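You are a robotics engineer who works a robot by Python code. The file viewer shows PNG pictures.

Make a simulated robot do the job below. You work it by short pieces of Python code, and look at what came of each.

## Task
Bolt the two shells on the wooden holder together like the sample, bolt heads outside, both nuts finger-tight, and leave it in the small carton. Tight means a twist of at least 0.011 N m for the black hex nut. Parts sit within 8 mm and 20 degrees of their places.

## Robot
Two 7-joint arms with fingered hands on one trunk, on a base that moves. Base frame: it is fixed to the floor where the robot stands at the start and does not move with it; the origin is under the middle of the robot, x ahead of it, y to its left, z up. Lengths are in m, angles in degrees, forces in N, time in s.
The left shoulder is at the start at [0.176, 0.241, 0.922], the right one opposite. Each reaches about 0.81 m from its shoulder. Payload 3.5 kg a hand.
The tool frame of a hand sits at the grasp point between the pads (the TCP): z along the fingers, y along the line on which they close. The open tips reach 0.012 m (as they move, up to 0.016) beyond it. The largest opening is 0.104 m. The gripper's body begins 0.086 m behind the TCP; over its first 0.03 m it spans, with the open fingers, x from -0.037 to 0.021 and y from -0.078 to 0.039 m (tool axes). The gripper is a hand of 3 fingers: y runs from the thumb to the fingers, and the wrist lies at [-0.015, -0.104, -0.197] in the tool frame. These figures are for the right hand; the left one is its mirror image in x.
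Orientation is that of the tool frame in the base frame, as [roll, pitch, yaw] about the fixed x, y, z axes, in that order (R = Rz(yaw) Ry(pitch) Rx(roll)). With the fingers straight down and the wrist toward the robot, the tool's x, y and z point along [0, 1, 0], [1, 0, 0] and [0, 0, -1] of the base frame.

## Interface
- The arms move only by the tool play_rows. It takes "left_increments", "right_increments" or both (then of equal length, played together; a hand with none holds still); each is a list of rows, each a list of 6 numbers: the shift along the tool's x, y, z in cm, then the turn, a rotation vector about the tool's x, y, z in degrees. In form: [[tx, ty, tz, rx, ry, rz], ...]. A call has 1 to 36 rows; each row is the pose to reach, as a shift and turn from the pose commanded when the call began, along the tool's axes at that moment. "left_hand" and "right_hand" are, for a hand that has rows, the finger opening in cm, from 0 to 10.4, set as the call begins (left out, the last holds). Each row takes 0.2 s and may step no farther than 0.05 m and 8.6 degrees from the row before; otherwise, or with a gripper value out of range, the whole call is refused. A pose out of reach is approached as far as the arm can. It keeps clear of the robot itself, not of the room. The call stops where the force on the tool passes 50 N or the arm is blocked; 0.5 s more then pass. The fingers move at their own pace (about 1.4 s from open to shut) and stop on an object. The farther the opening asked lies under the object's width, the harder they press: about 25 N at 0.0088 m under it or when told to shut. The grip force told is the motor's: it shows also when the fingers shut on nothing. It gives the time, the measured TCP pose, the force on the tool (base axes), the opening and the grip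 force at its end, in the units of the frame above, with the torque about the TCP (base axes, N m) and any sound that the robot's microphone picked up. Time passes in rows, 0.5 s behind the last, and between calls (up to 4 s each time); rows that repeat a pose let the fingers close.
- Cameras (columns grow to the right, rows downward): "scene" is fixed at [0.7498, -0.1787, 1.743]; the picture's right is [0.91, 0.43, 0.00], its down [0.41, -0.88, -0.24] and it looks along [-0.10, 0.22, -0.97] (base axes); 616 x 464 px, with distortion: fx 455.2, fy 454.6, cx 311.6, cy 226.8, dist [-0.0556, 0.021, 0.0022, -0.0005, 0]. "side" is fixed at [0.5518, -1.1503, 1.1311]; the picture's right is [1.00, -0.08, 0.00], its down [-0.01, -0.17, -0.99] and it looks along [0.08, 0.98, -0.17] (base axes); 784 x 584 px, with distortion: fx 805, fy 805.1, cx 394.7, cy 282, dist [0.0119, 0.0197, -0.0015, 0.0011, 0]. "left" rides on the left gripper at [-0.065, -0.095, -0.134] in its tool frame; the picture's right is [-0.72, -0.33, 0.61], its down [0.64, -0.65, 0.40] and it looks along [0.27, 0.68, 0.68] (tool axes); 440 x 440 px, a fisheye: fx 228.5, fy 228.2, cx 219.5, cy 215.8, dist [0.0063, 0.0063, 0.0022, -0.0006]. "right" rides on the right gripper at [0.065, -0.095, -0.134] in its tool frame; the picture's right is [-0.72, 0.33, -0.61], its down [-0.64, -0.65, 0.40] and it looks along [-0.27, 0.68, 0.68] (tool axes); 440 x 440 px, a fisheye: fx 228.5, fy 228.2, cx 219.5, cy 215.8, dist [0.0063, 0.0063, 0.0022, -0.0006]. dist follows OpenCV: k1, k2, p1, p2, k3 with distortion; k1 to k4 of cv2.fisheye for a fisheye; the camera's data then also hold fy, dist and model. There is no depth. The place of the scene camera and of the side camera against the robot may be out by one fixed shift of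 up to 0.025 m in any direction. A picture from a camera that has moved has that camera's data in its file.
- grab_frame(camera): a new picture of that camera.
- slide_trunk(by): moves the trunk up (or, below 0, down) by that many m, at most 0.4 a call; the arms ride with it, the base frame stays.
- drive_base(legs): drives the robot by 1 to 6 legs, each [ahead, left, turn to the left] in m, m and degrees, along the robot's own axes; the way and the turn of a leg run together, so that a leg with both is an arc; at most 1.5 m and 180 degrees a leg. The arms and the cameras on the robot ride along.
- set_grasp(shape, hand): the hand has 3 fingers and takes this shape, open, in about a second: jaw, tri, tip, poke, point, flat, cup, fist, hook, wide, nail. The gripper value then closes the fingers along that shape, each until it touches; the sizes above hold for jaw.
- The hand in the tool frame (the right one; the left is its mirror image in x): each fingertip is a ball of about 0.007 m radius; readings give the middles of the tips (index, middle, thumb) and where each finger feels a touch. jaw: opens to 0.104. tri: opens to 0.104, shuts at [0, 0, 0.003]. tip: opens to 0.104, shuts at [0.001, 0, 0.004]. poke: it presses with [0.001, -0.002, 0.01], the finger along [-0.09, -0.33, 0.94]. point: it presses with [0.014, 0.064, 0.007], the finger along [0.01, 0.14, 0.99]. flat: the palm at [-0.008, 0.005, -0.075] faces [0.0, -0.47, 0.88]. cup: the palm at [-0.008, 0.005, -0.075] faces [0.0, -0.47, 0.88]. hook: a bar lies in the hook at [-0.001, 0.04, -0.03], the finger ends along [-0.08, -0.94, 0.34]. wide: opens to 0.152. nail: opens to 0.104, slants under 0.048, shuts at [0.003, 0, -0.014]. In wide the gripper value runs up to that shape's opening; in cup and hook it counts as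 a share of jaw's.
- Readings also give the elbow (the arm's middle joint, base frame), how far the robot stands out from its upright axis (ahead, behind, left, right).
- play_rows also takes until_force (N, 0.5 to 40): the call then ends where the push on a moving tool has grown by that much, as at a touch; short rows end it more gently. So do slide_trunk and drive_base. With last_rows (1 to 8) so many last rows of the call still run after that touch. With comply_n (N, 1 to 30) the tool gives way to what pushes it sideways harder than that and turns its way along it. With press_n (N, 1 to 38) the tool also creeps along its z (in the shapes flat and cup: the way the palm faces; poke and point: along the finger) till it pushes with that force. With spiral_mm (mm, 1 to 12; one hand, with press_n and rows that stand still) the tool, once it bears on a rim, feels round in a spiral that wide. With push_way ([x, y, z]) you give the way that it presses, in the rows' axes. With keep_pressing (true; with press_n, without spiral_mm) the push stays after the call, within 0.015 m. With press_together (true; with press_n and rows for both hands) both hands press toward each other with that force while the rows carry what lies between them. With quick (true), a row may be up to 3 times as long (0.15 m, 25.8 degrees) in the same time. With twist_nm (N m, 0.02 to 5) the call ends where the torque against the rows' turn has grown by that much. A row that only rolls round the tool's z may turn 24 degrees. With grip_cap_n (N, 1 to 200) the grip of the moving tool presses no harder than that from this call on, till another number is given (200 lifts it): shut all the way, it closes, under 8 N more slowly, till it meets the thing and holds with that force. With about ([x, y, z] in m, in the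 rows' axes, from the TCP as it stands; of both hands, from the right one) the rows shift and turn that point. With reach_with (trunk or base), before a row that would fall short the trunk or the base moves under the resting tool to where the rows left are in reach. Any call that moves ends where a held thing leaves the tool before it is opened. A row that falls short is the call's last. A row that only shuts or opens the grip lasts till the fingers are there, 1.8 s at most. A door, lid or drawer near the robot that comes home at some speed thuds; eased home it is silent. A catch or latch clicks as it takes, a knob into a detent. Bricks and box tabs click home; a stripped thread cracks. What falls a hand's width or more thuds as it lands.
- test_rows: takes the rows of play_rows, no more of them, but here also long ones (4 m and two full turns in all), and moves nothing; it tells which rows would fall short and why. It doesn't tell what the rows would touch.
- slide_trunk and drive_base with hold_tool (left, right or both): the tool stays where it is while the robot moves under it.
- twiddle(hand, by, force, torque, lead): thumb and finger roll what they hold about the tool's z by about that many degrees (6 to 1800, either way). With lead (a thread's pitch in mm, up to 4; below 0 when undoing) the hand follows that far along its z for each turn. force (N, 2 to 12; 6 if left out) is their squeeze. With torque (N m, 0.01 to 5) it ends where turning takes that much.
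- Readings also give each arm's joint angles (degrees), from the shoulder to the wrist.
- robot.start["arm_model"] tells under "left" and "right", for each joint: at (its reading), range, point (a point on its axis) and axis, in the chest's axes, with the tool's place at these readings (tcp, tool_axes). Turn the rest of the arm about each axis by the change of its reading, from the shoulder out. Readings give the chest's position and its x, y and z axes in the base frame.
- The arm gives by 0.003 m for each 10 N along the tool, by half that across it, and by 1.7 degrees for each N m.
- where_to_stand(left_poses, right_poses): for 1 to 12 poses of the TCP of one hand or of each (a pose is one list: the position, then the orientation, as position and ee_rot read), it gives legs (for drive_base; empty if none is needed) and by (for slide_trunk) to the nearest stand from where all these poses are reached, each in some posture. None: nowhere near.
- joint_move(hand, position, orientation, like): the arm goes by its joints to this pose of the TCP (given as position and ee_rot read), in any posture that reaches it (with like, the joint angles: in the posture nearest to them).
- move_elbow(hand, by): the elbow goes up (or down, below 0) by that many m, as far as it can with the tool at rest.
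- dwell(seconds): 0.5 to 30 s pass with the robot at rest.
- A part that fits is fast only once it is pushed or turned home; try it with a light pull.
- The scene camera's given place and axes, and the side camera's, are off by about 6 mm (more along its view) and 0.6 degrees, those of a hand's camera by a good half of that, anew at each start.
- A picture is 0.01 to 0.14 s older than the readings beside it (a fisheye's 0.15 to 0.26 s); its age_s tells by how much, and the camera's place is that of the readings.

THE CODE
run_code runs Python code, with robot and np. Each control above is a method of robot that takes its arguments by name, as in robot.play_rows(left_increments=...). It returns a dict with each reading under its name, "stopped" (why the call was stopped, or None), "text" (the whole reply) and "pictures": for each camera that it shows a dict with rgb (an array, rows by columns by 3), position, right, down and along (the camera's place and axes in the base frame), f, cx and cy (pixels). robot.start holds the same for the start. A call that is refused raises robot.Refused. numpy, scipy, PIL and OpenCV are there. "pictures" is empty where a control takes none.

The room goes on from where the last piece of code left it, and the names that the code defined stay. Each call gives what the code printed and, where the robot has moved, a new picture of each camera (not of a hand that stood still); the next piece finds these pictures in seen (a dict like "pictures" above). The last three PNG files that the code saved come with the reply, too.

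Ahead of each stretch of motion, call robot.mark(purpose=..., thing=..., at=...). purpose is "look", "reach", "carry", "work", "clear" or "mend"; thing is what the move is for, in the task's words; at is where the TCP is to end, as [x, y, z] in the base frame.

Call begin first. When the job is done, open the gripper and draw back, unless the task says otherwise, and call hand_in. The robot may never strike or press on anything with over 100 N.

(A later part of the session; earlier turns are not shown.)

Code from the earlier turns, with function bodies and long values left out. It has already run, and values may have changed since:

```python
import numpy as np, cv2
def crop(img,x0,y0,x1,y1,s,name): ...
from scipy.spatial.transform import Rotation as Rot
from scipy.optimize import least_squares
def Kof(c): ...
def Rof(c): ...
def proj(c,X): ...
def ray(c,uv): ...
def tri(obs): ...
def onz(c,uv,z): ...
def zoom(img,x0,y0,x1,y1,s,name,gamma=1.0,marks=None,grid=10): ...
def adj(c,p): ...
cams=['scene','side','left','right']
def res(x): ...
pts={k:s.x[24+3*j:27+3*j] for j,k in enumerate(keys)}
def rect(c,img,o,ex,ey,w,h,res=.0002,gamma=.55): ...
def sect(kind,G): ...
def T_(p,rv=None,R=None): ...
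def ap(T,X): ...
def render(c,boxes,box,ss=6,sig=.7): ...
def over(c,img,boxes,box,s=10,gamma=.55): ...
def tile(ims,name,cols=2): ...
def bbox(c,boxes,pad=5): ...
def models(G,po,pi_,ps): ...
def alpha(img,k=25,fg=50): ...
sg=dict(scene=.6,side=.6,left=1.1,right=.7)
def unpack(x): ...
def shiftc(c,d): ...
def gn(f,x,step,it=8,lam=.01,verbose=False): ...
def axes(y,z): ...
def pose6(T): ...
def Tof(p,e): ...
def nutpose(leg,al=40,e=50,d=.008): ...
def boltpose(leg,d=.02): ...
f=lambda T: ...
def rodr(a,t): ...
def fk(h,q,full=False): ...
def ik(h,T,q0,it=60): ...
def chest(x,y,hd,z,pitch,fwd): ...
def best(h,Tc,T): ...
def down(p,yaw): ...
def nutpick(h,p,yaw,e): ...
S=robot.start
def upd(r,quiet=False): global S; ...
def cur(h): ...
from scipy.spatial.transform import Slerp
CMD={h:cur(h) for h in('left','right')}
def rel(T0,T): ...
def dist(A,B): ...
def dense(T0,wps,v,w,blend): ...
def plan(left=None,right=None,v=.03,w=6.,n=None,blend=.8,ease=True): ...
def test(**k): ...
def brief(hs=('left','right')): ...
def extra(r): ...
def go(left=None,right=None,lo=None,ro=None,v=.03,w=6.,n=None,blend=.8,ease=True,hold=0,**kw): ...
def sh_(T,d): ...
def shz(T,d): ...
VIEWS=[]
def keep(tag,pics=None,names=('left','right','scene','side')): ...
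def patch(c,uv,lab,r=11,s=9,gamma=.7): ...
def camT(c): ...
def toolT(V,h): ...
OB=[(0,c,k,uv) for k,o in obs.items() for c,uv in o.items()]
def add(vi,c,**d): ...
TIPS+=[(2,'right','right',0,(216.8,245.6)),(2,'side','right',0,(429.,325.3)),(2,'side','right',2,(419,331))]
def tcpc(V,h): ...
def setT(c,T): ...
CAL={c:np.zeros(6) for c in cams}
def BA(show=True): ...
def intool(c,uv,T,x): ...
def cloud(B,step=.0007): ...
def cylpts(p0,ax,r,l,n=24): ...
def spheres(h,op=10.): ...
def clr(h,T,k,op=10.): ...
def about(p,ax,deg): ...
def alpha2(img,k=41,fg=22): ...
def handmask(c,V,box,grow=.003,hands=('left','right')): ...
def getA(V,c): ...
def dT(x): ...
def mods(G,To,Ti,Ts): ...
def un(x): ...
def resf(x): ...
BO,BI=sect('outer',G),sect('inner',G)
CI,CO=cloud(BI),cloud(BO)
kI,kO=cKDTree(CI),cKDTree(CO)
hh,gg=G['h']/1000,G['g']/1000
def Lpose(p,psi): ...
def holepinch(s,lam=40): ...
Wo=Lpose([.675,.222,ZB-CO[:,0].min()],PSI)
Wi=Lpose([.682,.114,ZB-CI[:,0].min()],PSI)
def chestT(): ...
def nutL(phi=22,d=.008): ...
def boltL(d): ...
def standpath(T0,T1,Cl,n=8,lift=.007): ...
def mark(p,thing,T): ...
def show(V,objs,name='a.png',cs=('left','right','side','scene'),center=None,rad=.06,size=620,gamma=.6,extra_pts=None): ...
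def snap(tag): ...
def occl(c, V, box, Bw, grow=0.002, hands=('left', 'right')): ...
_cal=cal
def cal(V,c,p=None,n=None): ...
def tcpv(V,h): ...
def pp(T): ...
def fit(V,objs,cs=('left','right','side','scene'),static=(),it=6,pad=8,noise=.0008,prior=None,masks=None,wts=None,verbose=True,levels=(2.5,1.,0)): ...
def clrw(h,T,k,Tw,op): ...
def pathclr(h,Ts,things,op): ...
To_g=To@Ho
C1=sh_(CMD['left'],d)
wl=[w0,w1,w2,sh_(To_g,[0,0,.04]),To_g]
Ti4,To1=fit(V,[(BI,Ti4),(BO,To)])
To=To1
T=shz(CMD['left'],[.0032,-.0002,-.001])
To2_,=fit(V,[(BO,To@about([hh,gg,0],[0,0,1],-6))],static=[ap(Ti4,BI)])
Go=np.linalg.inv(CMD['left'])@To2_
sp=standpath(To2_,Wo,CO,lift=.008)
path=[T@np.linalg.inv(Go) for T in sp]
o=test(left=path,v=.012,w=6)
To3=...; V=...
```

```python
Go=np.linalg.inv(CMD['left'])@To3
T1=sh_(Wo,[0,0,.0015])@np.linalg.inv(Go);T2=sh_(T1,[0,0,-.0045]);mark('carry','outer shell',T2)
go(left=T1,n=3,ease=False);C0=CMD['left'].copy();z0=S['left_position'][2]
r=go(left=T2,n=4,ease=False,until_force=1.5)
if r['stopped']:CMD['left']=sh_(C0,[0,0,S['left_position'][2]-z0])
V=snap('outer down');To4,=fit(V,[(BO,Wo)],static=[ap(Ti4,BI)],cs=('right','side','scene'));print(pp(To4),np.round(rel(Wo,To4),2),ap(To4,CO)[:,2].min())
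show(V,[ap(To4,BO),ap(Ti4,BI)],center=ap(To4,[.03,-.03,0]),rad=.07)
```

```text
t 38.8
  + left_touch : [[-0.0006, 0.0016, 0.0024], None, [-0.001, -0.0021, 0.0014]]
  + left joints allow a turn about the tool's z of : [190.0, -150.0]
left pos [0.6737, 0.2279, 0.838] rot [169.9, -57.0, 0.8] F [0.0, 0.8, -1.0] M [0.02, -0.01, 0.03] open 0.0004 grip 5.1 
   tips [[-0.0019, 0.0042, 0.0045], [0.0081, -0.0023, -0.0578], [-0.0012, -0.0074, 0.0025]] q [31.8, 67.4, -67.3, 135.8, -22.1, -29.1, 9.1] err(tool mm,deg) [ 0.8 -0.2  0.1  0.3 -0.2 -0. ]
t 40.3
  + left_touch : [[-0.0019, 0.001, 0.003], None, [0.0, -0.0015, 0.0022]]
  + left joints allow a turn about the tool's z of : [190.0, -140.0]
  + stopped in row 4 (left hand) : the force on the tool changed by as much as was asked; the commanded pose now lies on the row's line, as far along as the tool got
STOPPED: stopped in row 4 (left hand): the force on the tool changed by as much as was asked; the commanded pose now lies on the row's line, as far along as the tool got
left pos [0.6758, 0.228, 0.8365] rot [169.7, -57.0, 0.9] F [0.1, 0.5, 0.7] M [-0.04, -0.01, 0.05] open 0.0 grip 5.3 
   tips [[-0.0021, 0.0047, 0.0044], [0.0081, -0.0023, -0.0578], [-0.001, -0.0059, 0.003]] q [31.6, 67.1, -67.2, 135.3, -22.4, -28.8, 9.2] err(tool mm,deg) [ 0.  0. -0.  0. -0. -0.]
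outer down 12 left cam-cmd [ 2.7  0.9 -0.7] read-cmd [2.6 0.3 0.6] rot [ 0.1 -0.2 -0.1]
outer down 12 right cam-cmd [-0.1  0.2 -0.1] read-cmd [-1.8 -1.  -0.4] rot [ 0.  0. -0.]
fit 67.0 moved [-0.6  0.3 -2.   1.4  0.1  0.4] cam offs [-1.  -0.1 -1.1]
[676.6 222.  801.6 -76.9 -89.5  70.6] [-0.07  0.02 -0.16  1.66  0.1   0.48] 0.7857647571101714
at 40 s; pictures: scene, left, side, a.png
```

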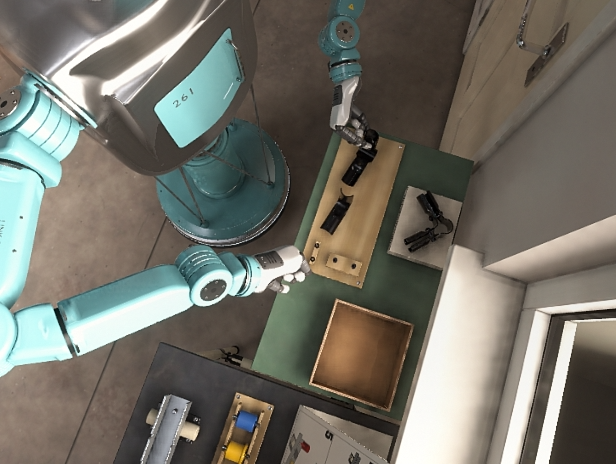

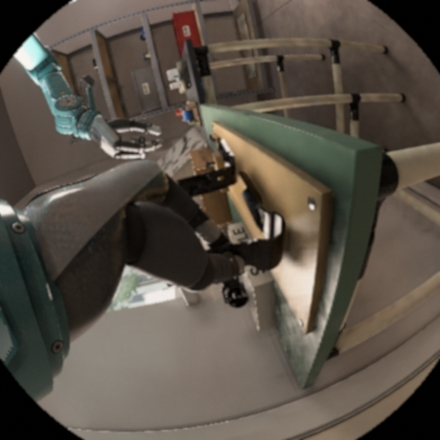

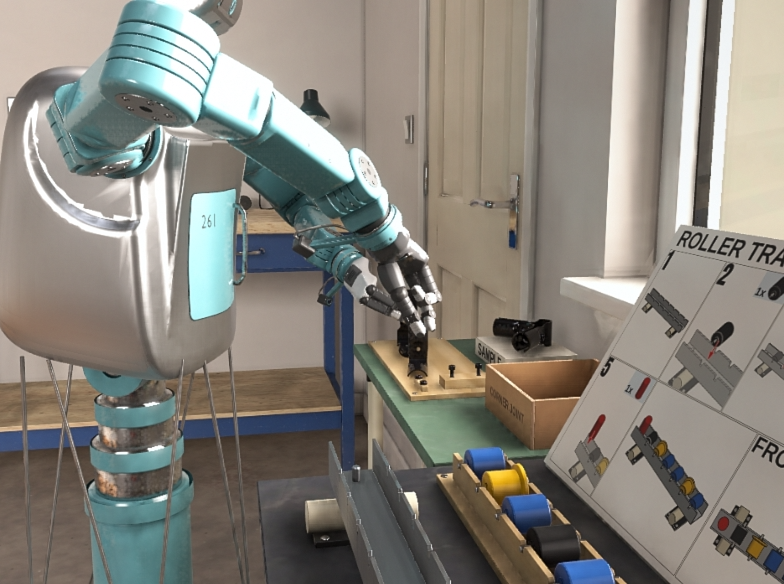

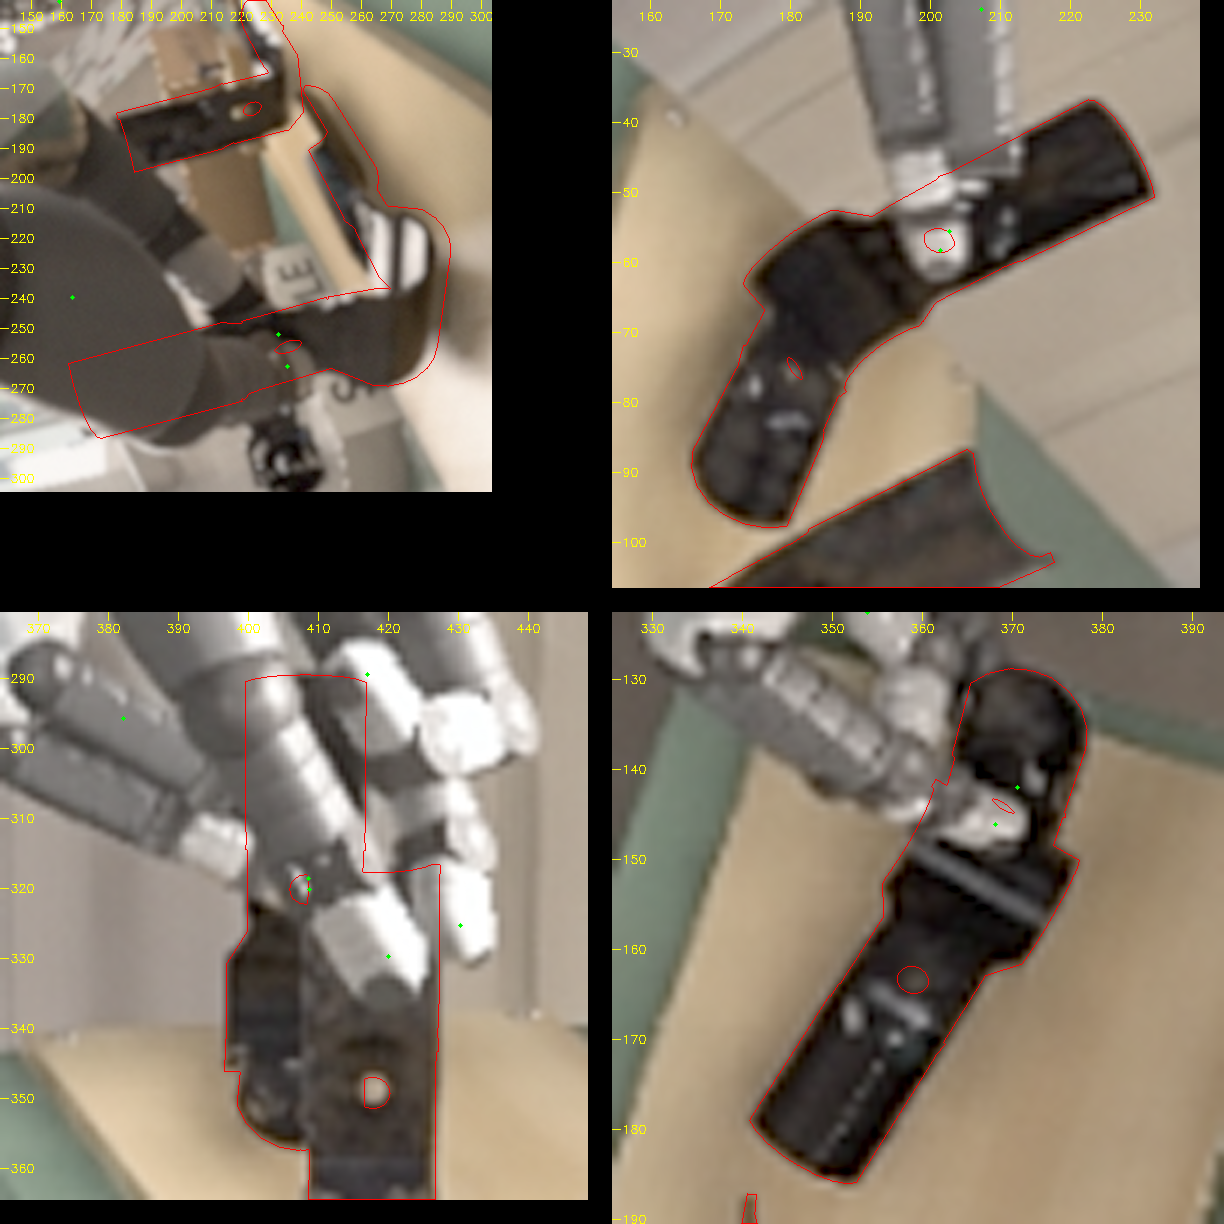

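```python
pts['cFL']=pts['sFL']+[.0087,.0112,0];pts['cFR']=pts['sFR']+[.0112,-.0087,0];pts['tNL']=np.array([.585,.275,.778])
def patches(lst,keys,name='a.png',r=12,s=8):
    ims=[]
    for vi,h in lst:
        V=VIEWS[vi];c=cal(V,h,CAL[h])
        for k in keys:
            uv=proj(c,pts[k])[0]
            if 2<uv[0]<438 and 2<uv[1]<438 and handmask(c,V,(int(uv[0]),int(uv[1]),int(uv[0])+1,int(uv[1])+1),0)[0,0]:ims.append(patch(c,uv,f'{vi}{h[0]} {k}',r,s))
    tile(ims,name,8)
patches([(3,'left'),(7,'left'),(9,'left'),(11,'left'),(12,'left')],['sNL','sFL','sNR','cNL','cNR','cFL','n1','n2','b1','b2','pNL'])
```

```text
at 40 s; pictures: a.png
```

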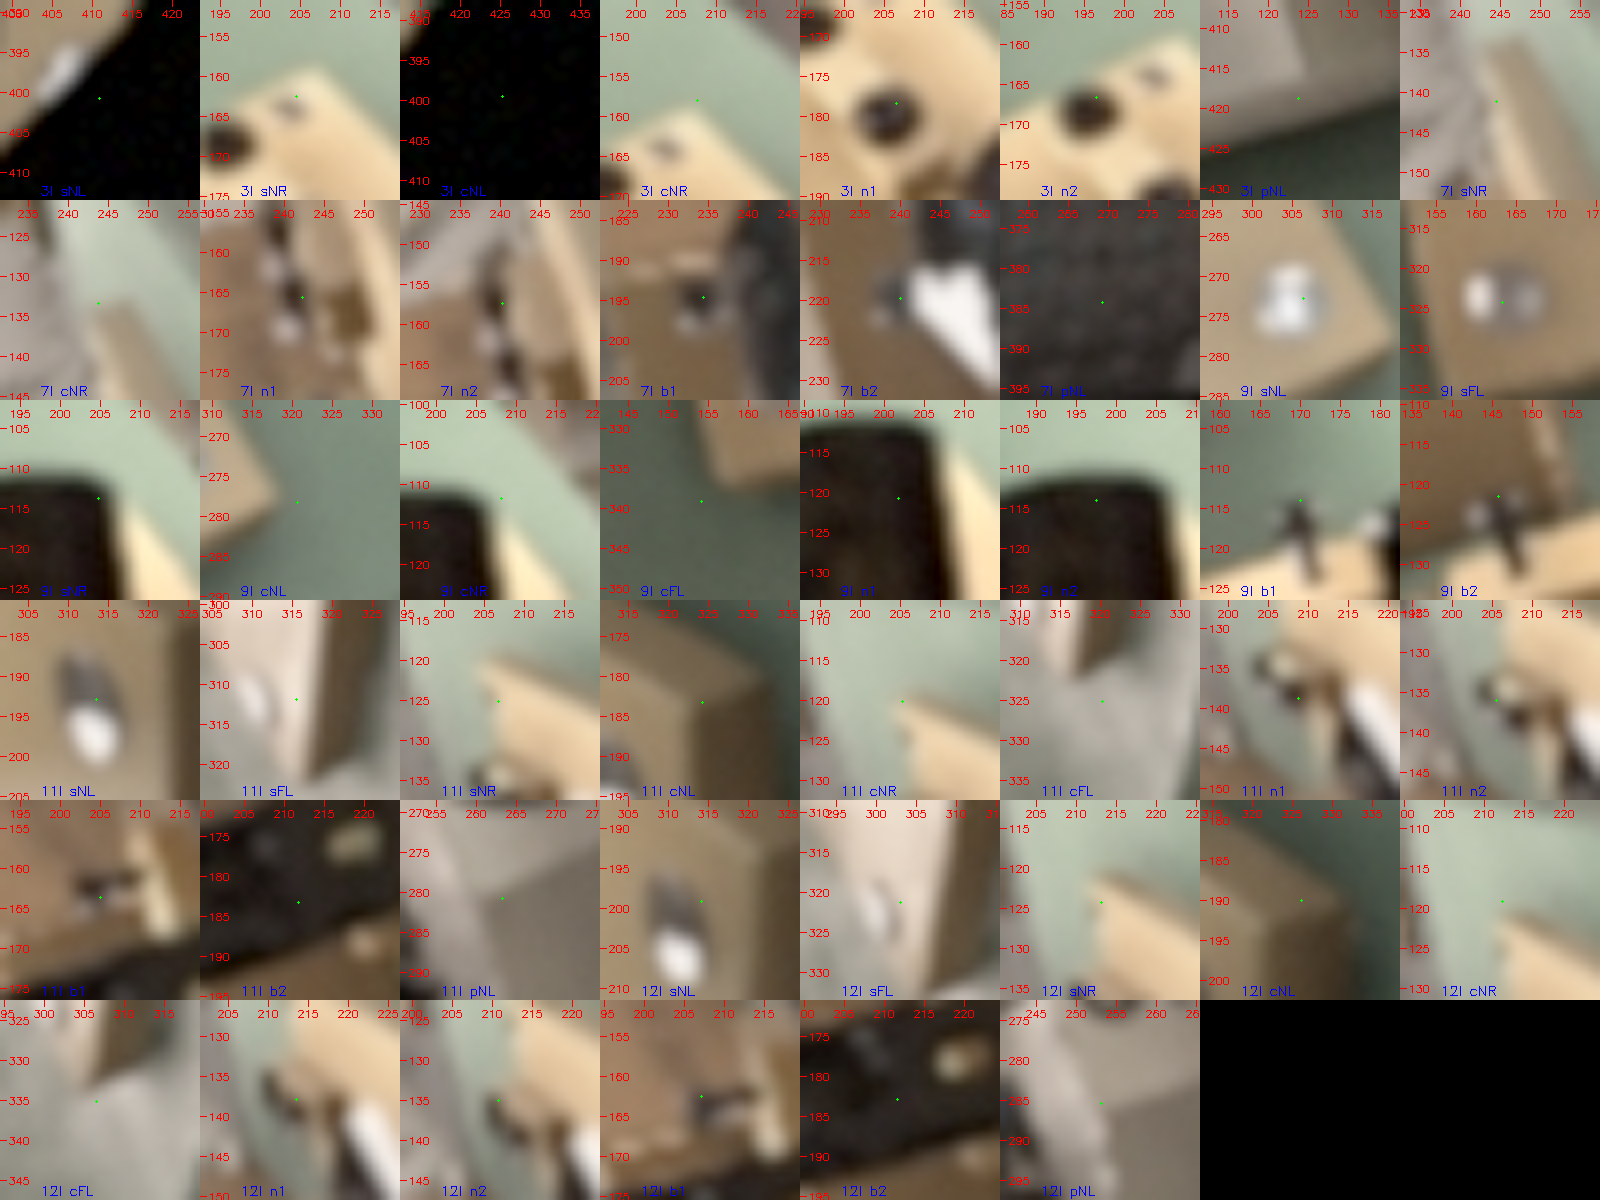

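```python
add(3,'left',sNR=(203.7,164.1),cNR=(206.8,158.8),n1=(205.4,180.0),n2=(195.5,168.6))
add(7,'left',b1=(233.0,195.5),n1=(240.7,166.3),cNR=(243.3,133.8))
add(9,'left',sNL=(304.4,272.9),sFL=(163.5,323.7),cNL=(318.2,277.5),cFL=(156.2,337.3),b1=(169.7,116),b2=(144.7,123.5))
add(11,'left',sNL=(312.7,194.0),sFL=(310.8,311.7),cNL=(321.7,183.8),cFL=(316.8,322.3),cNR=(203.8,120),b1=(203.7,163.2),iS=(219.3,176),pNL=(261.3,280.3))
add(12,'left',sNL=(311.3,202.8),sFL=(300.5,322),cNL=(321.8,191.3),cFL=(305.3,333.5),cNR=(211.7,121.3),b1=(207.3,164.7),iS=(218.7,178.5),pNL=(254.3,286.3))
add(9,'right',iS=(180.5,110.3));add(9,'side',iS=(417.5,349));add(0,'scene',cFL=(405,144),cFR=(361.5,288.6));add(0,'right',cFR=(143.3,140));add(2,'right',cFR=(202.3,237))
pts['iS']=ap(Ti4,[hh,-gg,0])
def BA(show=True):
    ks=sorted({o[2] for o in OB});hv=sorted({(o[0],o[1]) for o in OB+TIPS if o[1] in('left','right')}|{(o[0],o[2]) for o in TIPS});n0=24+3*len(ks)
    n00={(vi,h):(toolT(VIEWS[vi],h)[:3,3]-tcpc(VIEWS[vi],h)[:3,3])/2 for vi,h in hv}
    def res(x,det=False):
        r=[];D=[];cc={}
        for i,c in enumerate(cams):
            p=x[6*i:6*i+6];sp,sr=((.015,.008) if i<2 else (.0025,.005));r+=list(p[:3]/sp)+list(p[3:]/sr)
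        r+=list(x[n0:]/.0007)
        nn=lambda vi,h:n00[vi,h]+x[n0+3*hv.index((vi,h)):][:3]
        def gc(vi,c):
            if (vi,c) not in cc:
                i=cams.index(c);cc[vi,c]=_cal(VIEWS[vi],c,x[6*i:6*i+6],nn(vi,c) if i>1 else None)
            return cc[vi,c]
        for vi,c,k,uv in OB:
            j=ks.index(k);e=proj(gc(vi,c),x[24+3*j:27+3*j])[0]-uv;r+=list(e/.5);D.append((vi,c,k,e))
        for vi,c,h,t,uv in TIPS:
            V=VIEWS[vi];e=proj(gc(vi,c),ap(tcpc(V,h),V['S'][h+'_fingertips'][t])+nn(vi,h))[0]-uv;r+=list(e/(.35 if c==h else .7));D.append((vi,c,h+str(t),e))
        X=lambda k:x[24+3*ks.index(k):][:3]
        zs=np.array([X(k)[2] for k in('cNL','cNR','cFL','cFR')]);r+=list((zs-zs.mean())/.0003)
        zs=np.array([X(k)[2] for k in('sNL','sNR','sFL','sFR')]);r+=list((zs-zs.mean())/.0003)
        r+=[(X('n1')[2]-X('n2')[2])/.0002,(X('b1')[2]-X('b2')[2])/.0002]
        return D if det else np.array(r)
    x0=np.r_[np.concatenate([CAL[c] for c in cams]),np.concatenate([pts[k] for k in ks]),np.zeros(3*len(hv))]
    s=least_squares(res,x0,loss='soft_l1',f_scale=1.5,x_scale=.001)
    for i,c in enumerate(cams):CAL[c]=s.x[6*i:6*i+6]
    for j,k in enumerate(ks):pts[k]=s.x[24+3*j:27+3*j]
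    for j,(vi,h) in enumerate(hv):VIEWS[vi]['n',h]=n00[vi,h]+s.x[n0+3*j:][:3]
    if show:
        print('cost',s.cost,len(s.fun))
        for c in cams:print(c,(CAL[c][:3]*1000).round(1),np.degrees(CAL[c][3:]).round(2))
        print({k:(pts[k]*1000).round(1).tolist() for k in ks})
        print([(vi,c,k,e.round(1).tolist()) for vi,c,k,e in res(s.x,True) if abs(e).max()>.9])
        for vi,h in hv:print(vi,h,'true-cam',(VIEWS[vi]['n',h]*1000).round(1),'true-read',((VIEWS[vi]['n',h]-2*n00[vi,h])*1000).round(1),'true-cmd',((tcpv(VIEWS[vi],h)[:3,3]-VIEWS[vi]['cmd'][h][:3,3])*1000).round(1) if 'cmd' in VIEWS[vi] else '')
BA()
```

```text
cost 95.14801020924638 328
scene [-7.3  2.4  9.2] [-0.3  -0.42 -0.18]
side [-10.7   7.8   2.9] [ 0.37 -0.14  0.17]
left [-3.2  1.9  2.5] [-0.13  0.13 -0.02]
right [ 0.9 -0.1  5.2] [-0.13 -0.02  0.07]
{'b1': [714.9, -28.2, 816.0], 'b2': [754.9, -23.1, 816.0], 'cFL': [746.6, 281.9, 787.1], 'cFR': [790.1, -54.2, 787.0], 'cNL': [608.2, 264.2, 786.9], 'cNR': [650.5, -71.6, 787.0], 'iA': [682.2, 94.4, 803.6], 'iB': [661.4, 75.2, 803.7], 'iS': [679.6, 96.6, 813.6], 'n1': [667.8, -13.7, 798.6], 'n2': [671.4, -43.7, 798.5], 'oA': [677.9, 238.3, 806.4], 'oB': [647.1, 196.4, 805.2], 'pNL': [790.3, 185.7, 809.5], 'pNR': [808.0, 38.7, 809.3], 'sFL': [739.2, 271.9, 788.4], 'sFR': [779.4, -46.7, 788.4], 'sNL': [618.9, 257.0, 788.0], 'sNR': [657.9, -61.4, 788.3]}
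[(0, 'left', 'b2', [-0.1, -1.4]), (2, 'right', 'sNL', [0.0, -0.9]), (11, 'left', 'sNL', [-1.3, -0.0]), (11, 'left', 'sFL', [2.5, -0.2]), (11, 'left', 'cFL', [2.2, 0.3]), (11, 'left', 'pNL', [1.0, 0.3]), (12, 'left', 'cNL', [0.4, 1.4]), (12, 'left', 'cNR', [-0.2, -0.9]), (12, 'left', 'b1', [-0.8, -1.0]), (12, 'left', 'iS', [1.2, -1.2]), (12, 'left', 'pNL', [-2.2, -0.3]), (9, 'side', 'iS', [-0.0, -0.9]), (2, 'right', 'left2', [-0.2, 1.1]), (2, 'side', 'right2', [0.5, -1.3])]
0 left true-cam [1.  0.9 0. ] true-read [-0.1  1.6 -0.6] true-cmd 
0 right true-cam [-0.6 -0.3 -0.2] true-read [-0.1 -0.2  0.5] true-cmd 
1 left true-cam [ 0.3 -0.5 -0.4] true-read [-0.4 -0.4 -0.3] true-cmd 
1 right true-cam [ 0.1 -0.3 -1.1] true-read [-0.5  0.7  1.3] true-cmd 
2 left true-cam [0.9 0.6 0.4] true-read [1.2 0.5 0.5] true-cmd 
2 right true-cam [-0.4 -0.9 -0.1] true-read [1.2 0.4 0.3] true-cmd 
3 left true-cam [-0.2  0.2  1.2] true-read [-2.4 -0.9  0.2] true-cmd 
7 left true-cam [ 0.4 -0.4 -0.3] true-read [-0.6  0.2 -1.2] true-cmd [-0.9 -0.7 -0. ]
9 left true-cam [-0.1  0.3  2.1] true-read [ 0.1 -0.2  0.8] true-cmd [-2.2 -1.6  2.4]
9 right true-cam [-0.6 -0.7 -0.1] true-read [1.  0.5 0.1] true-cmd [-0.7 -0.6 -0.1]
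11 left true-cam [0.5 0.1 0.5] true-read [ 0.6 -0.5 -1.3] true-cmd [0.4 0.6 0.6]
12 left true-cam [-1.  -0.2  0.1] true-read [-0.9  0.5 -1.2] true-cmd [ 1.7  0.7 -0.6]
at 40 s; pictures: none, as the robot has not moved
```

```python
def nT(V,h,n):
    # pose correction of the hand: shift n[:3], turn n[3:] about the wrist
    T=tcpc(V,h);w=ap(T,[0,-.05,-.1]);R=Rot.from_rotvec(n[3:]).as_matrix() if len(n)>3 else np.eye(3)
    return T_(w+n[:3]-R@w,R=R)
def _cal(V,c,p=None,n=None):
    p=CAL[c] if p is None else p
    T=camT(V[c])@T_(p[:3],p[3:])
    if n is not None:T=nT(V,c,n)@T
    return setT(V[c],T)
def tcpv(V,h):return nT(V,h,V.get(('n',h),np.zeros(3)))@tcpc(V,h)
def BA(show=True,srot=.004):
    ks=sorted({o[2] for o in OB});hv=sorted({(o[0],o[1]) for o in OB+TIPS if o[1] in('left','right')}|{(o[0],o[2]) for o in TIPS});n0=24+3*len(ks)
    n00={(vi,h):np.r_[(toolT(VIEWS[vi],h)[:3,3]-tcpc(VIEWS[vi],h)[:3,3])/2,0,0,0] for vi,h in hv};sn=np.tile([.0007]*3+[srot]*3,len(hv))
    def res(x,det=False):
        r=[];D=[];cc={}
        for i,c in enumerate(cams):
            p=x[6*i:6*i+6];sp,sr=((.015,.008) if i<2 else (.0025,.005));r+=list(p[:3]/sp)+list(p[3:]/sr)
        r+=list(x[n0:]/sn)
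        nn=lambda vi,h:n00[vi,h]+x[n0+6*hv.index((vi,h)):][:6]
        def gc(vi,c):
            if (vi,c) not in cc:
                i=cams.index(c);cc[vi,c]=_cal(VIEWS[vi],c,x[6*i:6*i+6],nn(vi,c) if i>1 else None)
            return cc[vi,c]
        for vi,c,k,uv in OB:
            j=ks.index(k);e=proj(gc(vi,c),x[24+3*j:27+3*j])[0]-uv;r+=list(e/.5);D.append((vi,c,k,e))
        for vi,c,h,t,uv in TIPS:
            V=VIEWS[vi];e=proj(gc(vi,c),ap(nT(V,h,nn(vi,h))@tcpc(V,h),V['S'][h+'_fingertips'][t]))[0]-uv;r+=list(e/(.35 if c==h else .7));D.append((vi,c,h+str(t),e))
        X=lambda k:x[24+3*ks.index(k):][:3]
        zs=np.array([X(k)[2] for k in('cNL','cNR','cFL','cFR')]);r+=list((zs-zs.mean())/.0003)
        zs=np.array([X(k)[2] for k in('sNL','sNR','sFL','sFR')]);r+=list((zs-zs.mean())/.0003)
        r+=[(X('n1')[2]-X('n2')[2])/.0002,(X('b1')[2]-X('b2')[2])/.0002]
        return D if det else np.array(r)
    x0=np.r_[np.concatenate([CAL[c] for c in cams]),np.concatenate([pts[k] for k in ks]),np.zeros(6*len(hv))]
    s=least_squares(res,x0,loss='soft_l1',f_scale=1.5,x_scale=.001,max_nfev=25)
    for i,c in enumerate(cams):CAL[c]=s.x[6*i:6*i+6]
    for j,k in enumerate(ks):pts[k]=s.x[24+3*j:27+3*j]
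    for j,(vi,h) in enumerate(hv):VIEWS[vi]['n',h]=n00[vi,h]+s.x[n0+6*j:][:6]
    if show:
        print('cost',s.cost,len(s.fun))
        for c in cams:print(c,(CAL[c][:3]*1000).round(1),np.degrees(CAL[c][3:]).round(2))
        print({k:(pts[k]*1000).round(1).tolist() for k in ks})
        print([(vi,c,k,e.round(1).tolist()) for vi,c,k,e in res(s.x,True) if abs(e).max()>.9])
        for vi,h in hv:
            V=VIEWS[vi];T=tcpv(V,h);print(vi,h,'true-cam',((T-tcpc(V,h))[:3,3]*1000).round(1),np.degrees(V['n',h][3:]).round(2),'true-read',((T-toolT(V,h))[:3,3]*1000).round(1),'true-cmd',((T[:3,3]-V['cmd'][h][:3,3])*1000).round(1) if 'cmd' in V else '')
BA()
```

```text
cost 71.44462220521505 364
scene [-7.1  1.9  9.2] [-0.31 -0.43 -0.23]
side [-9.8  7.2  3.2] [ 0.34 -0.18  0.21]
left [-3.  2.  2.] [-0.14  0.08 -0.03]
right [0.9 0.2 5.6] [-0.03 -0.05  0.02]
{'b1': [714.9, -27.9, 815.9], 'b2': [754.9, -22.8, 815.9], 'cFL': [746.5, 282.3, 786.9], 'cFR': [790.2, -53.8, 786.8], 'cNL': [607.8, 264.5, 786.7], 'cNR': [650.6, -71.3, 786.8], 'iA': [682.1, 94.6, 803.4], 'iB': [661.3, 75.4, 803.5], 'iS': [679.8, 97.1, 813.1], 'n1': [667.8, -13.4, 798.5], 'n2': [671.4, -43.4, 798.4], 'oA': [677.7, 238.9, 806.1], 'oB': [646.8, 196.8, 804.9], 'pNL': [790.3, 186.6, 808.6], 'pNR': [808.0, 39.3, 808.9], 'sFL': [739.0, 272.3, 788.3], 'sFR': [779.4, -46.3, 788.2], 'sNL': [618.6, 257.4, 787.8], 'sNR': [657.9, -61.2, 788.2]}
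[(0, 'left', 'sFL', [0.2, -0.9]), (0, 'left', 'b2', [-0.0, -1.5]), (0, 'left', 'pNL', [-0.0, 1.0]), (2, 'right', 'sNL', [-0.0, -1.0]), (12, 'left', 'iS', [1.7, -0.4]), (12, 'left', 'pNL', [-1.1, 0.3]), (2, 'right', 'left2', [-0.3, 1.2]), (2, 'side', 'right2', [0.3, -1.2])]
0 left true-cam [0.8 0.2 0.1] [0.12 0.03 0.15] true-read [-0.3  0.9 -0.5] true-cmd 
0 right true-cam [-0.4 -0.4 -0.1] [-0.05  0.01  0.04] true-read [ 0.1 -0.3  0.6] true-cmd 
1 left true-cam [ 0.4 -0.3 -0.5] [0.02 0.   0.02] true-read [-0.4 -0.2 -0.3] true-cmd 
1 right true-cam [ 0.  -0.4 -1.2] [ 0.07  0.05 -0.03] true-read [-0.5  0.7  1.2] true-cmd 
2 left true-cam [0.8 0.5 0.2] [ 0.03 -0.14  0.12] true-read [1.1 0.5 0.3] true-cmd 
2 right true-cam [-0.5 -0.7 -0.2] [ 0.02 -0.05 -0.04] true-read [1.1 0.5 0.1] true-cmd 
3 left true-cam [0.1 0.4 1. ] [-0.09  0.12 -0.17] true-read [-2.1 -0.7 -0.1] true-cmd 
7 left true-cam [ 0.5 -0.3 -0.3] [ 0.09  0.12 -0.01] true-read [-0.5  0.2 -1.2] true-cmd [-0.9 -0.6 -0. ]
9 left true-cam [-0.4  0.3  1.7] [-0.07  0.04 -0.14] true-read [-0.2 -0.2  0.4] true-cmd [-2.4 -1.6  2.1]
9 right true-cam [-0.6 -0.8 -0.1] [-0.02 -0.04 -0.06] true-read [1.  0.4 0.2] true-cmd [-0.7 -0.7 -0.1]
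11 left true-cam [0.4 0.8 0.1] [0.05 0.75 0.4 ] true-read [ 0.5  0.3 -1.7] true-cmd [0.3 1.3 0.3]
12 left true-cam [-1.2 -0.3 -0.1] [ 0.05 -0.06 -0.29] true-read [-1.1  0.4 -1.3] true-cmd [ 1.5  0.7 -0.7]
at 40 s; pictures: none, as the robot has not moved
```

```python
def cylbox(r,z0,z1,n=12,a0=0):
    a=np.linspace(0,2*np.pi,n,endpoint=False)+a0;return np.r_[np.c_[r*np.cos(a),r*np.sin(a),np.full(n,z0)],np.c_[r*np.cos(a),r*np.sin(a),np.full(n,z1)]][None]
def boltB(L=.025,rh=.005,hk=.006,rs=.003):return np.concatenate([cylbox(rh,-hk,0),cylbox(rs,0,L)])   # z from head's underside to the tip
DN=np.diag([1.,-1,-1])
vs=[(0,'side'),(2,'right'),(2,'left'),(0,'scene'),(1,'right'),(0,'right')];it_=[]
for k in('b1','b2'):
    for vi,cn in vs:
        V_=VIEWS[vi];c=cal(V_,cn);b=bbox(c,[ap(T_(pts[k]-[0,0,.003],R=DN),boltB(.012))],3);it_.append((k,c,cn,b,getA(V_,cn)[b[1]:b[3],b[0]:b[2]]))
def bm(x,k):
    o=x[:2] if k=='b1' else x[2:4];return ap(T_(pts[k]+np.r_[o,x[4]-3]*.001,R=DN),boltB(x[5]*.001,x[6]*.001,x[7]*.001,x[8]*.001))
x,r=gn(lambda x:np.concatenate([(render(c,[bm(x,k)],b,10,sg[cn])-A).ravel() for k,c,cn,b,A in it_]),np.array([0,0,0,0,0,12,5,6,3.]),np.ones(9)*.3,8);print(x.round(2))
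tile([over(c,c['rgb'],[bm(x,k)],b,12) for k,c,cn,b,A in it_],'a.png',6)
To=To4;Ti=Ti4;ex=-To[:3,2]
CMD['left']=sh_(CMD['left'],[.0015,.0005,0])
Tb=down(pts['b1']+[0,0,.0005+.0035],-45)
w0=sh_(CMD['left'],-ex*.024+[0,0,.006]);w1=sh_(CMD['left'],-ex*.05+[0,-.01,.03])
sl=Slerp([0,1],Rot.from_matrix([w1[:3,:3],Tb[:3,:3]]))
wl=[w0,w1,T_([.635,.09,.895],R=sl(.55).as_matrix()),sh_(Tb,[-.005,.005,.04]),sh_(Tb,[0,0,.018])]
Pn=plan(left=wl,v=.02,w=7,blend=.7)['left'];print(len(Pn))
pathclr('left',[CMD['left']]+Pn,[('inner',kI,Ti),('outer',kO,To)],18)
test(left=wl,v=.02,w=7,blend=.7);
```

```text
[ 0.24  0.28  0.01  0.12 -0.72 11.63  4.07  5.61  2.48]
22
inner [89.9, 91.2, 94.4, 98.7, 103.4, 98.6, 82.9, 65.7, 49.9, 36.9, 29.8, 31.8, 33.6, 28.4, 27.6, 33.8, 45.2, 58.2, 61.2, 62.7, 60.2, 56.1, 54.1]
outer [1.3, 5.5, 5.7, 8.7, 17.9, 23.8, 26.8, 36.7, 51.3, 67.4, 79.4, 85.3, 91.9, 95.1, 100.0, 107.8, 115.9, 126.4, 138.8, 149.6, 153.0, 152.8, 152.6]
holder [38.6, 39.7, 42.0, 47.4, 58.2, 68.2, 72.8, 76.4, 80.1, 83.9, 87.8, 91.8, 93.6, 90.3, 85.6, 81.1, 76.5, 72.1, 67.7, 62.0, 53.1, 44.9, 40.6]
22 left hand would fall short: row 5, 6, 7, 8, 9, 10, 11, 12, 13 (row 5: joint 4 at its end (1 is at the shoulder); short by 0.016 m and 2.0 degrees; another posture of the arm reaches the last pose; with reach_with the robot looks for a place from which the rows are in reach)
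left fingertips at the last pose, as now bent (base frame): [[0.716, -0.033, 0.834], [0.718, -0.021, 0.896], [0.71, -0.024, 0.835]]
at 40 s; pictures: scene, side, a.png
```

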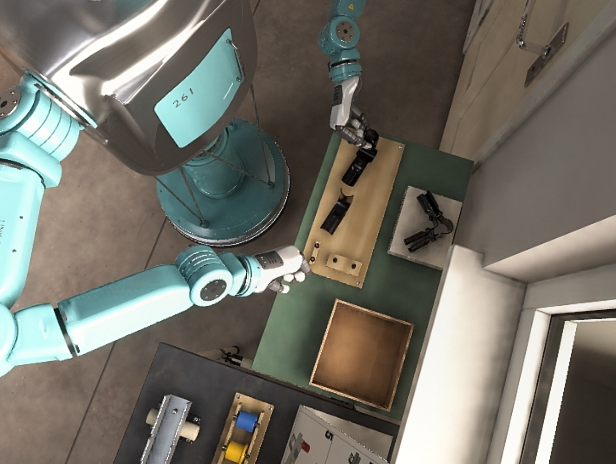

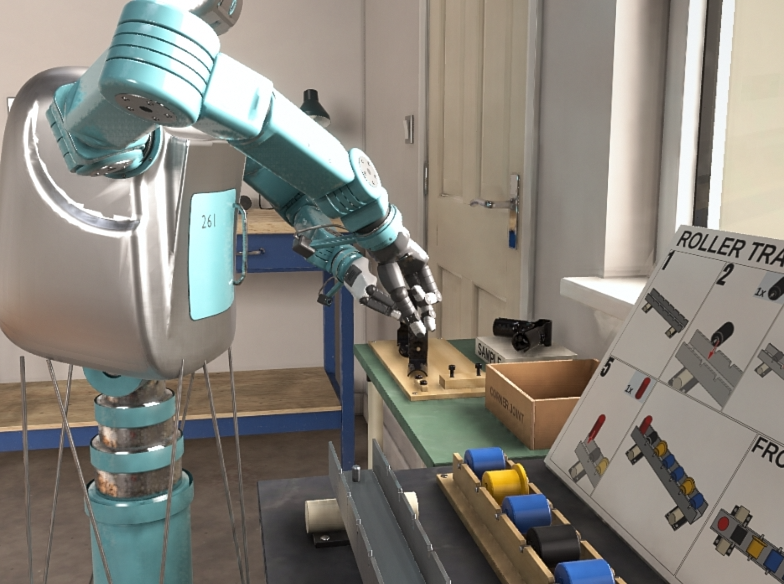

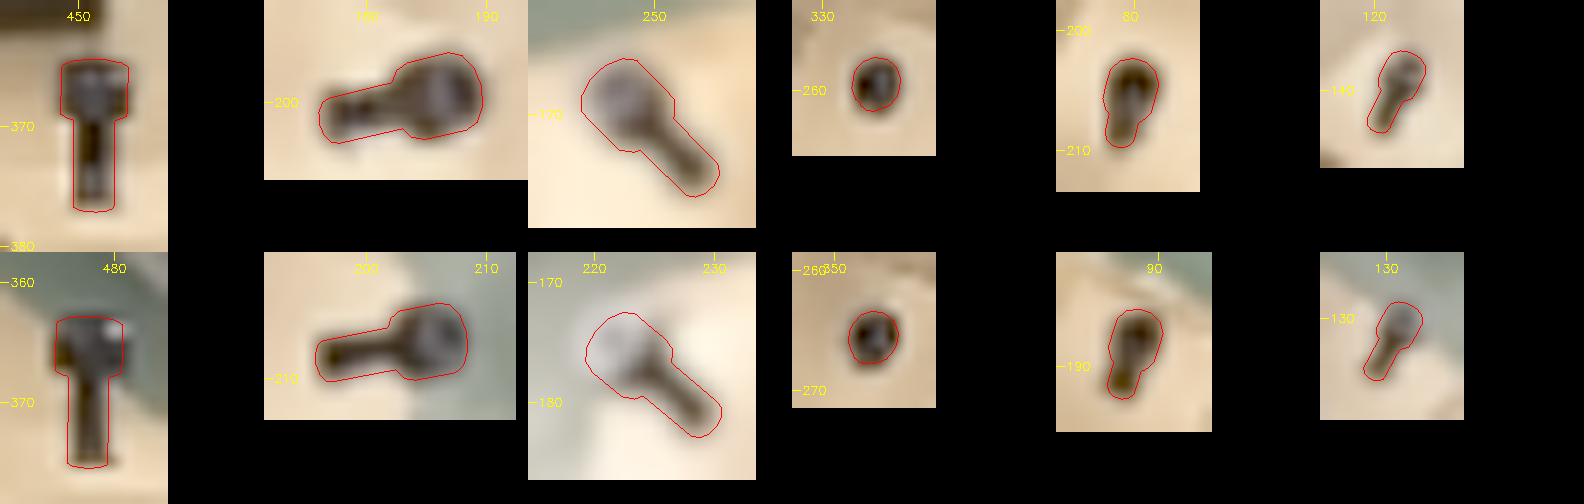

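```python
pts['b1'][2]=pts['b2'][2]=.8154
Tb=down(pts['b1']+[0,0,.0008+.0035],-45)
sl=Slerp([0,1],Rot.from_matrix([CMD['left'][:3,:3],Tb[:3,:3]]));p0=CMD['left'][:3,3]
wl=[T_(p0-ex*.024+[0,0,.003],R=sl(.06).as_matrix()),T_(p0-ex*.038+[0,-.035,.012],R=sl(.3).as_matrix()),T_([.645,.11,.89],R=sl(.68).as_matrix()),sh_(Tb,[-.008,.008,.045]),sh_(Tb,[0,0,.016])]
Pn=plan(left=wl,v=.02,w=7,blend=.6)['left'];print(len(Pn))
pathclr('left',[CMD['left']]+Pn,[('inner',kI,Ti),('outer',kO,To)],18)
test(left=wl,v=.02,w=7,blend=.6);
```

```text
22
inner [89.9, 91.0, 93.4, 93.8, 85.8, 75.5, 64.4, 50.4, 36.3, 23.7, 17.1, 19.5, 19.2, 15.4, 20.0, 31.5, 45.8, 61.0, 64.5, 63.7, 58.1, 54.2, 52.6]
outer [1.3, 5.3, 6.9, 7.0, 7.7, 15.0, 25.0, 37.7, 52.3, 65.9, 73.4, 80.6, 83.5, 88.6, 96.8, 105.5, 116.5, 129.2, 143.3, 151.5, 152.1, 152.0, 151.9]
holder [38.6, 39.1, 40.0, 41.5, 43.9, 46.8, 51.5, 59.1, 67.1, 75.2, 83.5, 89.0, 87.4, 84.3, 81.3, 78.3, 75.4, 72.4, 69.5, 61.8, 50.6, 42.5, 38.4]
22 left hand would fall short: row 6, 7 (row 6: joint 4 at its end (1 is at the shoulder); short by 0.012 m and 5.0 degrees; another posture of the arm reaches the last pose; with reach_with the robot looks for a place from which the rows are in reach)
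left fingertips at the last pose, as now bent (base frame): [[0.716, -0.033, 0.832], [0.719, -0.021, 0.894], [0.71, -0.024, 0.833]]
at 40 s; pictures: scene, side
```

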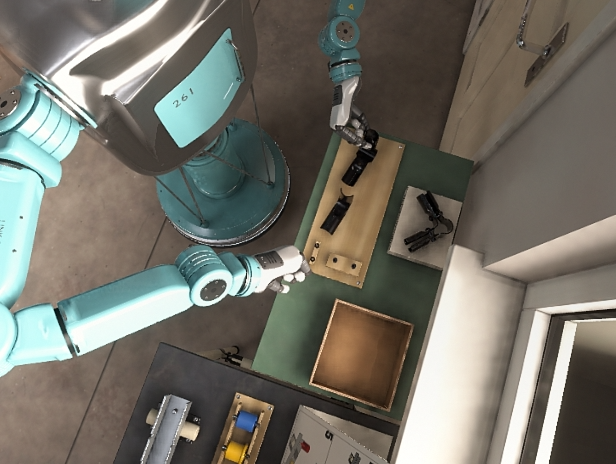

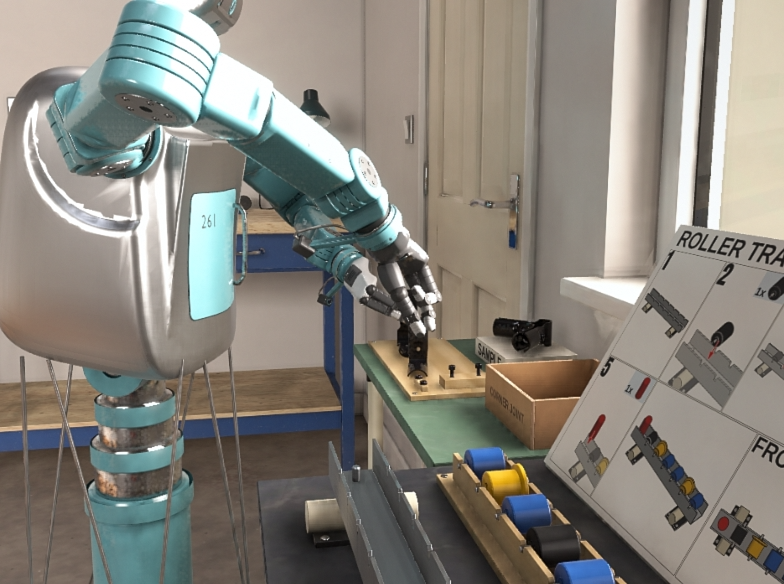

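```python
wl=[T_(p0-ex*.025+[0,-.002,0],R=CMD['left'][:3,:3]),T_(p0-ex*.034+[0,-.05,.008],R=sl(.1).as_matrix()),T_([.645,.10,.885],R=sl(.5).as_matrix()),sh_(Tb,[-.008,.008,.045]),sh_(Tb,[0,0,.016])]
Pn=plan(left=wl,v=.02,w=7,blend=.5)['left'];print(len(Pn))
pathclr('left',[CMD['left']]+Pn,[('inner',kI,Ti),('outer',kO,To)],18)
o=test(left=wl,v=.02,w=7,blend=.5);
```

```text
21
inner [89.9, 90.9, 93.6, 93.5, 80.5, 66.1, 51.3, 35.7, 21.1, 12.4, 17.5, 17.8, 13.8, 18.8, 30.3, 44.4, 59.4, 63.7, 64.4, 58.3, 54.3, 52.6]
outer [1.3, 5.7, 5.8, 4.8, 5.8, 19.8, 34.3, 47.9, 55.2, 62.9, 73.2, 80.3, 85.7, 94.3, 103.4, 114.7, 127.7, 142.0, 151.8, 152.1, 152.0, 151.9]
holder [38.6, 38.6, 38.6, 39.2, 41.6, 44.4, 49.6, 57.5, 65.5, 73.6, 81.7, 83.9, 81.3, 78.7, 76.2, 73.8, 71.5, 69.2, 62.7, 51.0, 42.6, 38.4]
21 every row is in reach
left fingertips at the last pose, as now bent (base frame): [[0.716, -0.033, 0.832], [0.719, -0.021, 0.894], [0.71, -0.024, 0.833]]
at 40 s; pictures: scene, side
```

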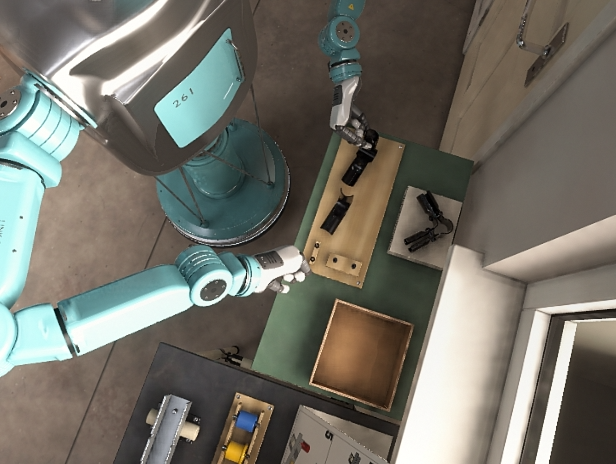

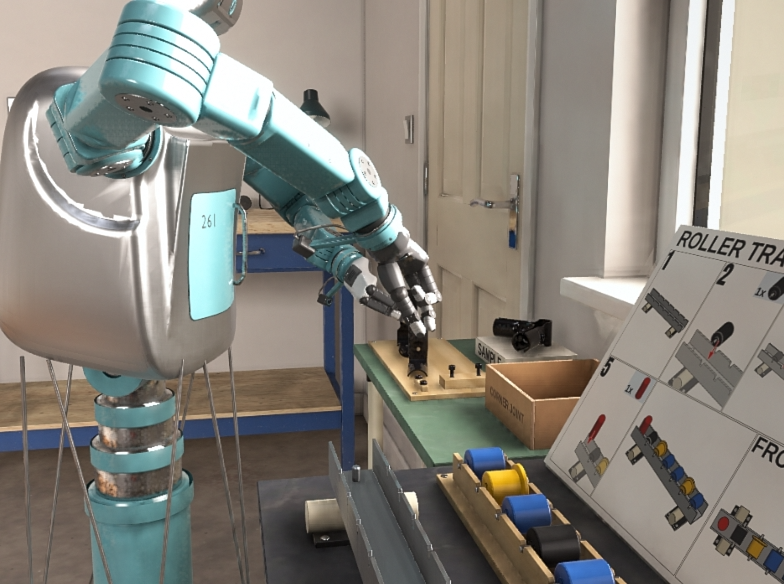

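```python
wl[0]=T_(p0-ex*.028+[0,-.001,0],R=CMD['left'][:3,:3]);wl[-1]=Tb
o=test(left=wl,v=.02,w=7,blend=.5)
if 'every row' in o['text']:
    mark('clear','outer shell',wl[0]);go(left=CMD['left'],lo=1.9,n=1,ease=False)
    mark('reach','bolt',Tb);go(left=wl,v=.02,w=7,blend=.5,hold=1)
    V=snap('at bolt')
    BB=boltB(.025,.0046,.006,.0028);Tb1=T_(pts['b1']-[0,0,.003],R=DN)
    show(V,[ap(Tb1,boltB(.012,.0046,.006,.0028))],center=pts['b1'],rad=.03)
```

```text
22 every row is in reach
left fingertips at the last pose, as now bent (base frame): [[0.716, -0.033, 0.816], [0.718, -0.021, 0.878], [0.71, -0.024, 0.817]]
t 41.8
  + left_mean force : [-0.01, 0.18, 0.27]
  + left_touch : [None, [0.0117, 0.0117, -0.026], None]
  + right_mean force : [0.03, -0.17, 0.13]
  + left joints allow a turn about the tool's z of : [190.0, -140.0]
left pos [0.6758, 0.2279, 0.8365] rot [169.7, -57.0, 0.8] F [0.4, -0.2, -0.6] M [-0.01, 0.0, -0.01] open 0.0193 grip 0.1 
   tips [[0.0005, 0.016, 0.0039], [0.0089, -0.004, -0.0479], [-0.0001, -0.0173, 0.003]] q [31.6, 67.0, -67.2, 135.3, -22.4, -28.8, 9.2] err(tool mm,deg) [ 1.1  0.2  0.7  0.1 -0.2 -0. ]
t 46.7
  + left joints allow a turn about the tool's z of : [90.0, -50.0]
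left pos [0.713, -0.0302, 0.8204] rot [179.9, 0.2, 44.9] F [0.0, 0.7, 0.8] M [0.01, 0.0, -0.04] open 0.0194 grip 0.1 
   tips [[0.0005, 0.016, 0.0039], [0.0088, -0.0047, -0.0469], [-0.0001, -0.0173, 0.003]] q [50.9, -1.6, -52.3, 87.9, 17.6, -79.0, 24.3] err(tool mm,deg) [-3.   0.3 -0.7 -0.1 -0.2  0.1]
at bolt 13 left cam-cmd [-1.7  0.5 -0.9] read-cmd [-1.9 -2.3  0.7] rot [-0.1 -0.1  0.1]
at bolt 13 right cam-cmd [-0.1  0.1  0. ] read-cmd [-1.7 -1.1 -0.4] rot [ 0. -0.  0.]
at 47 s; pictures: scene, left, side, a.png
```

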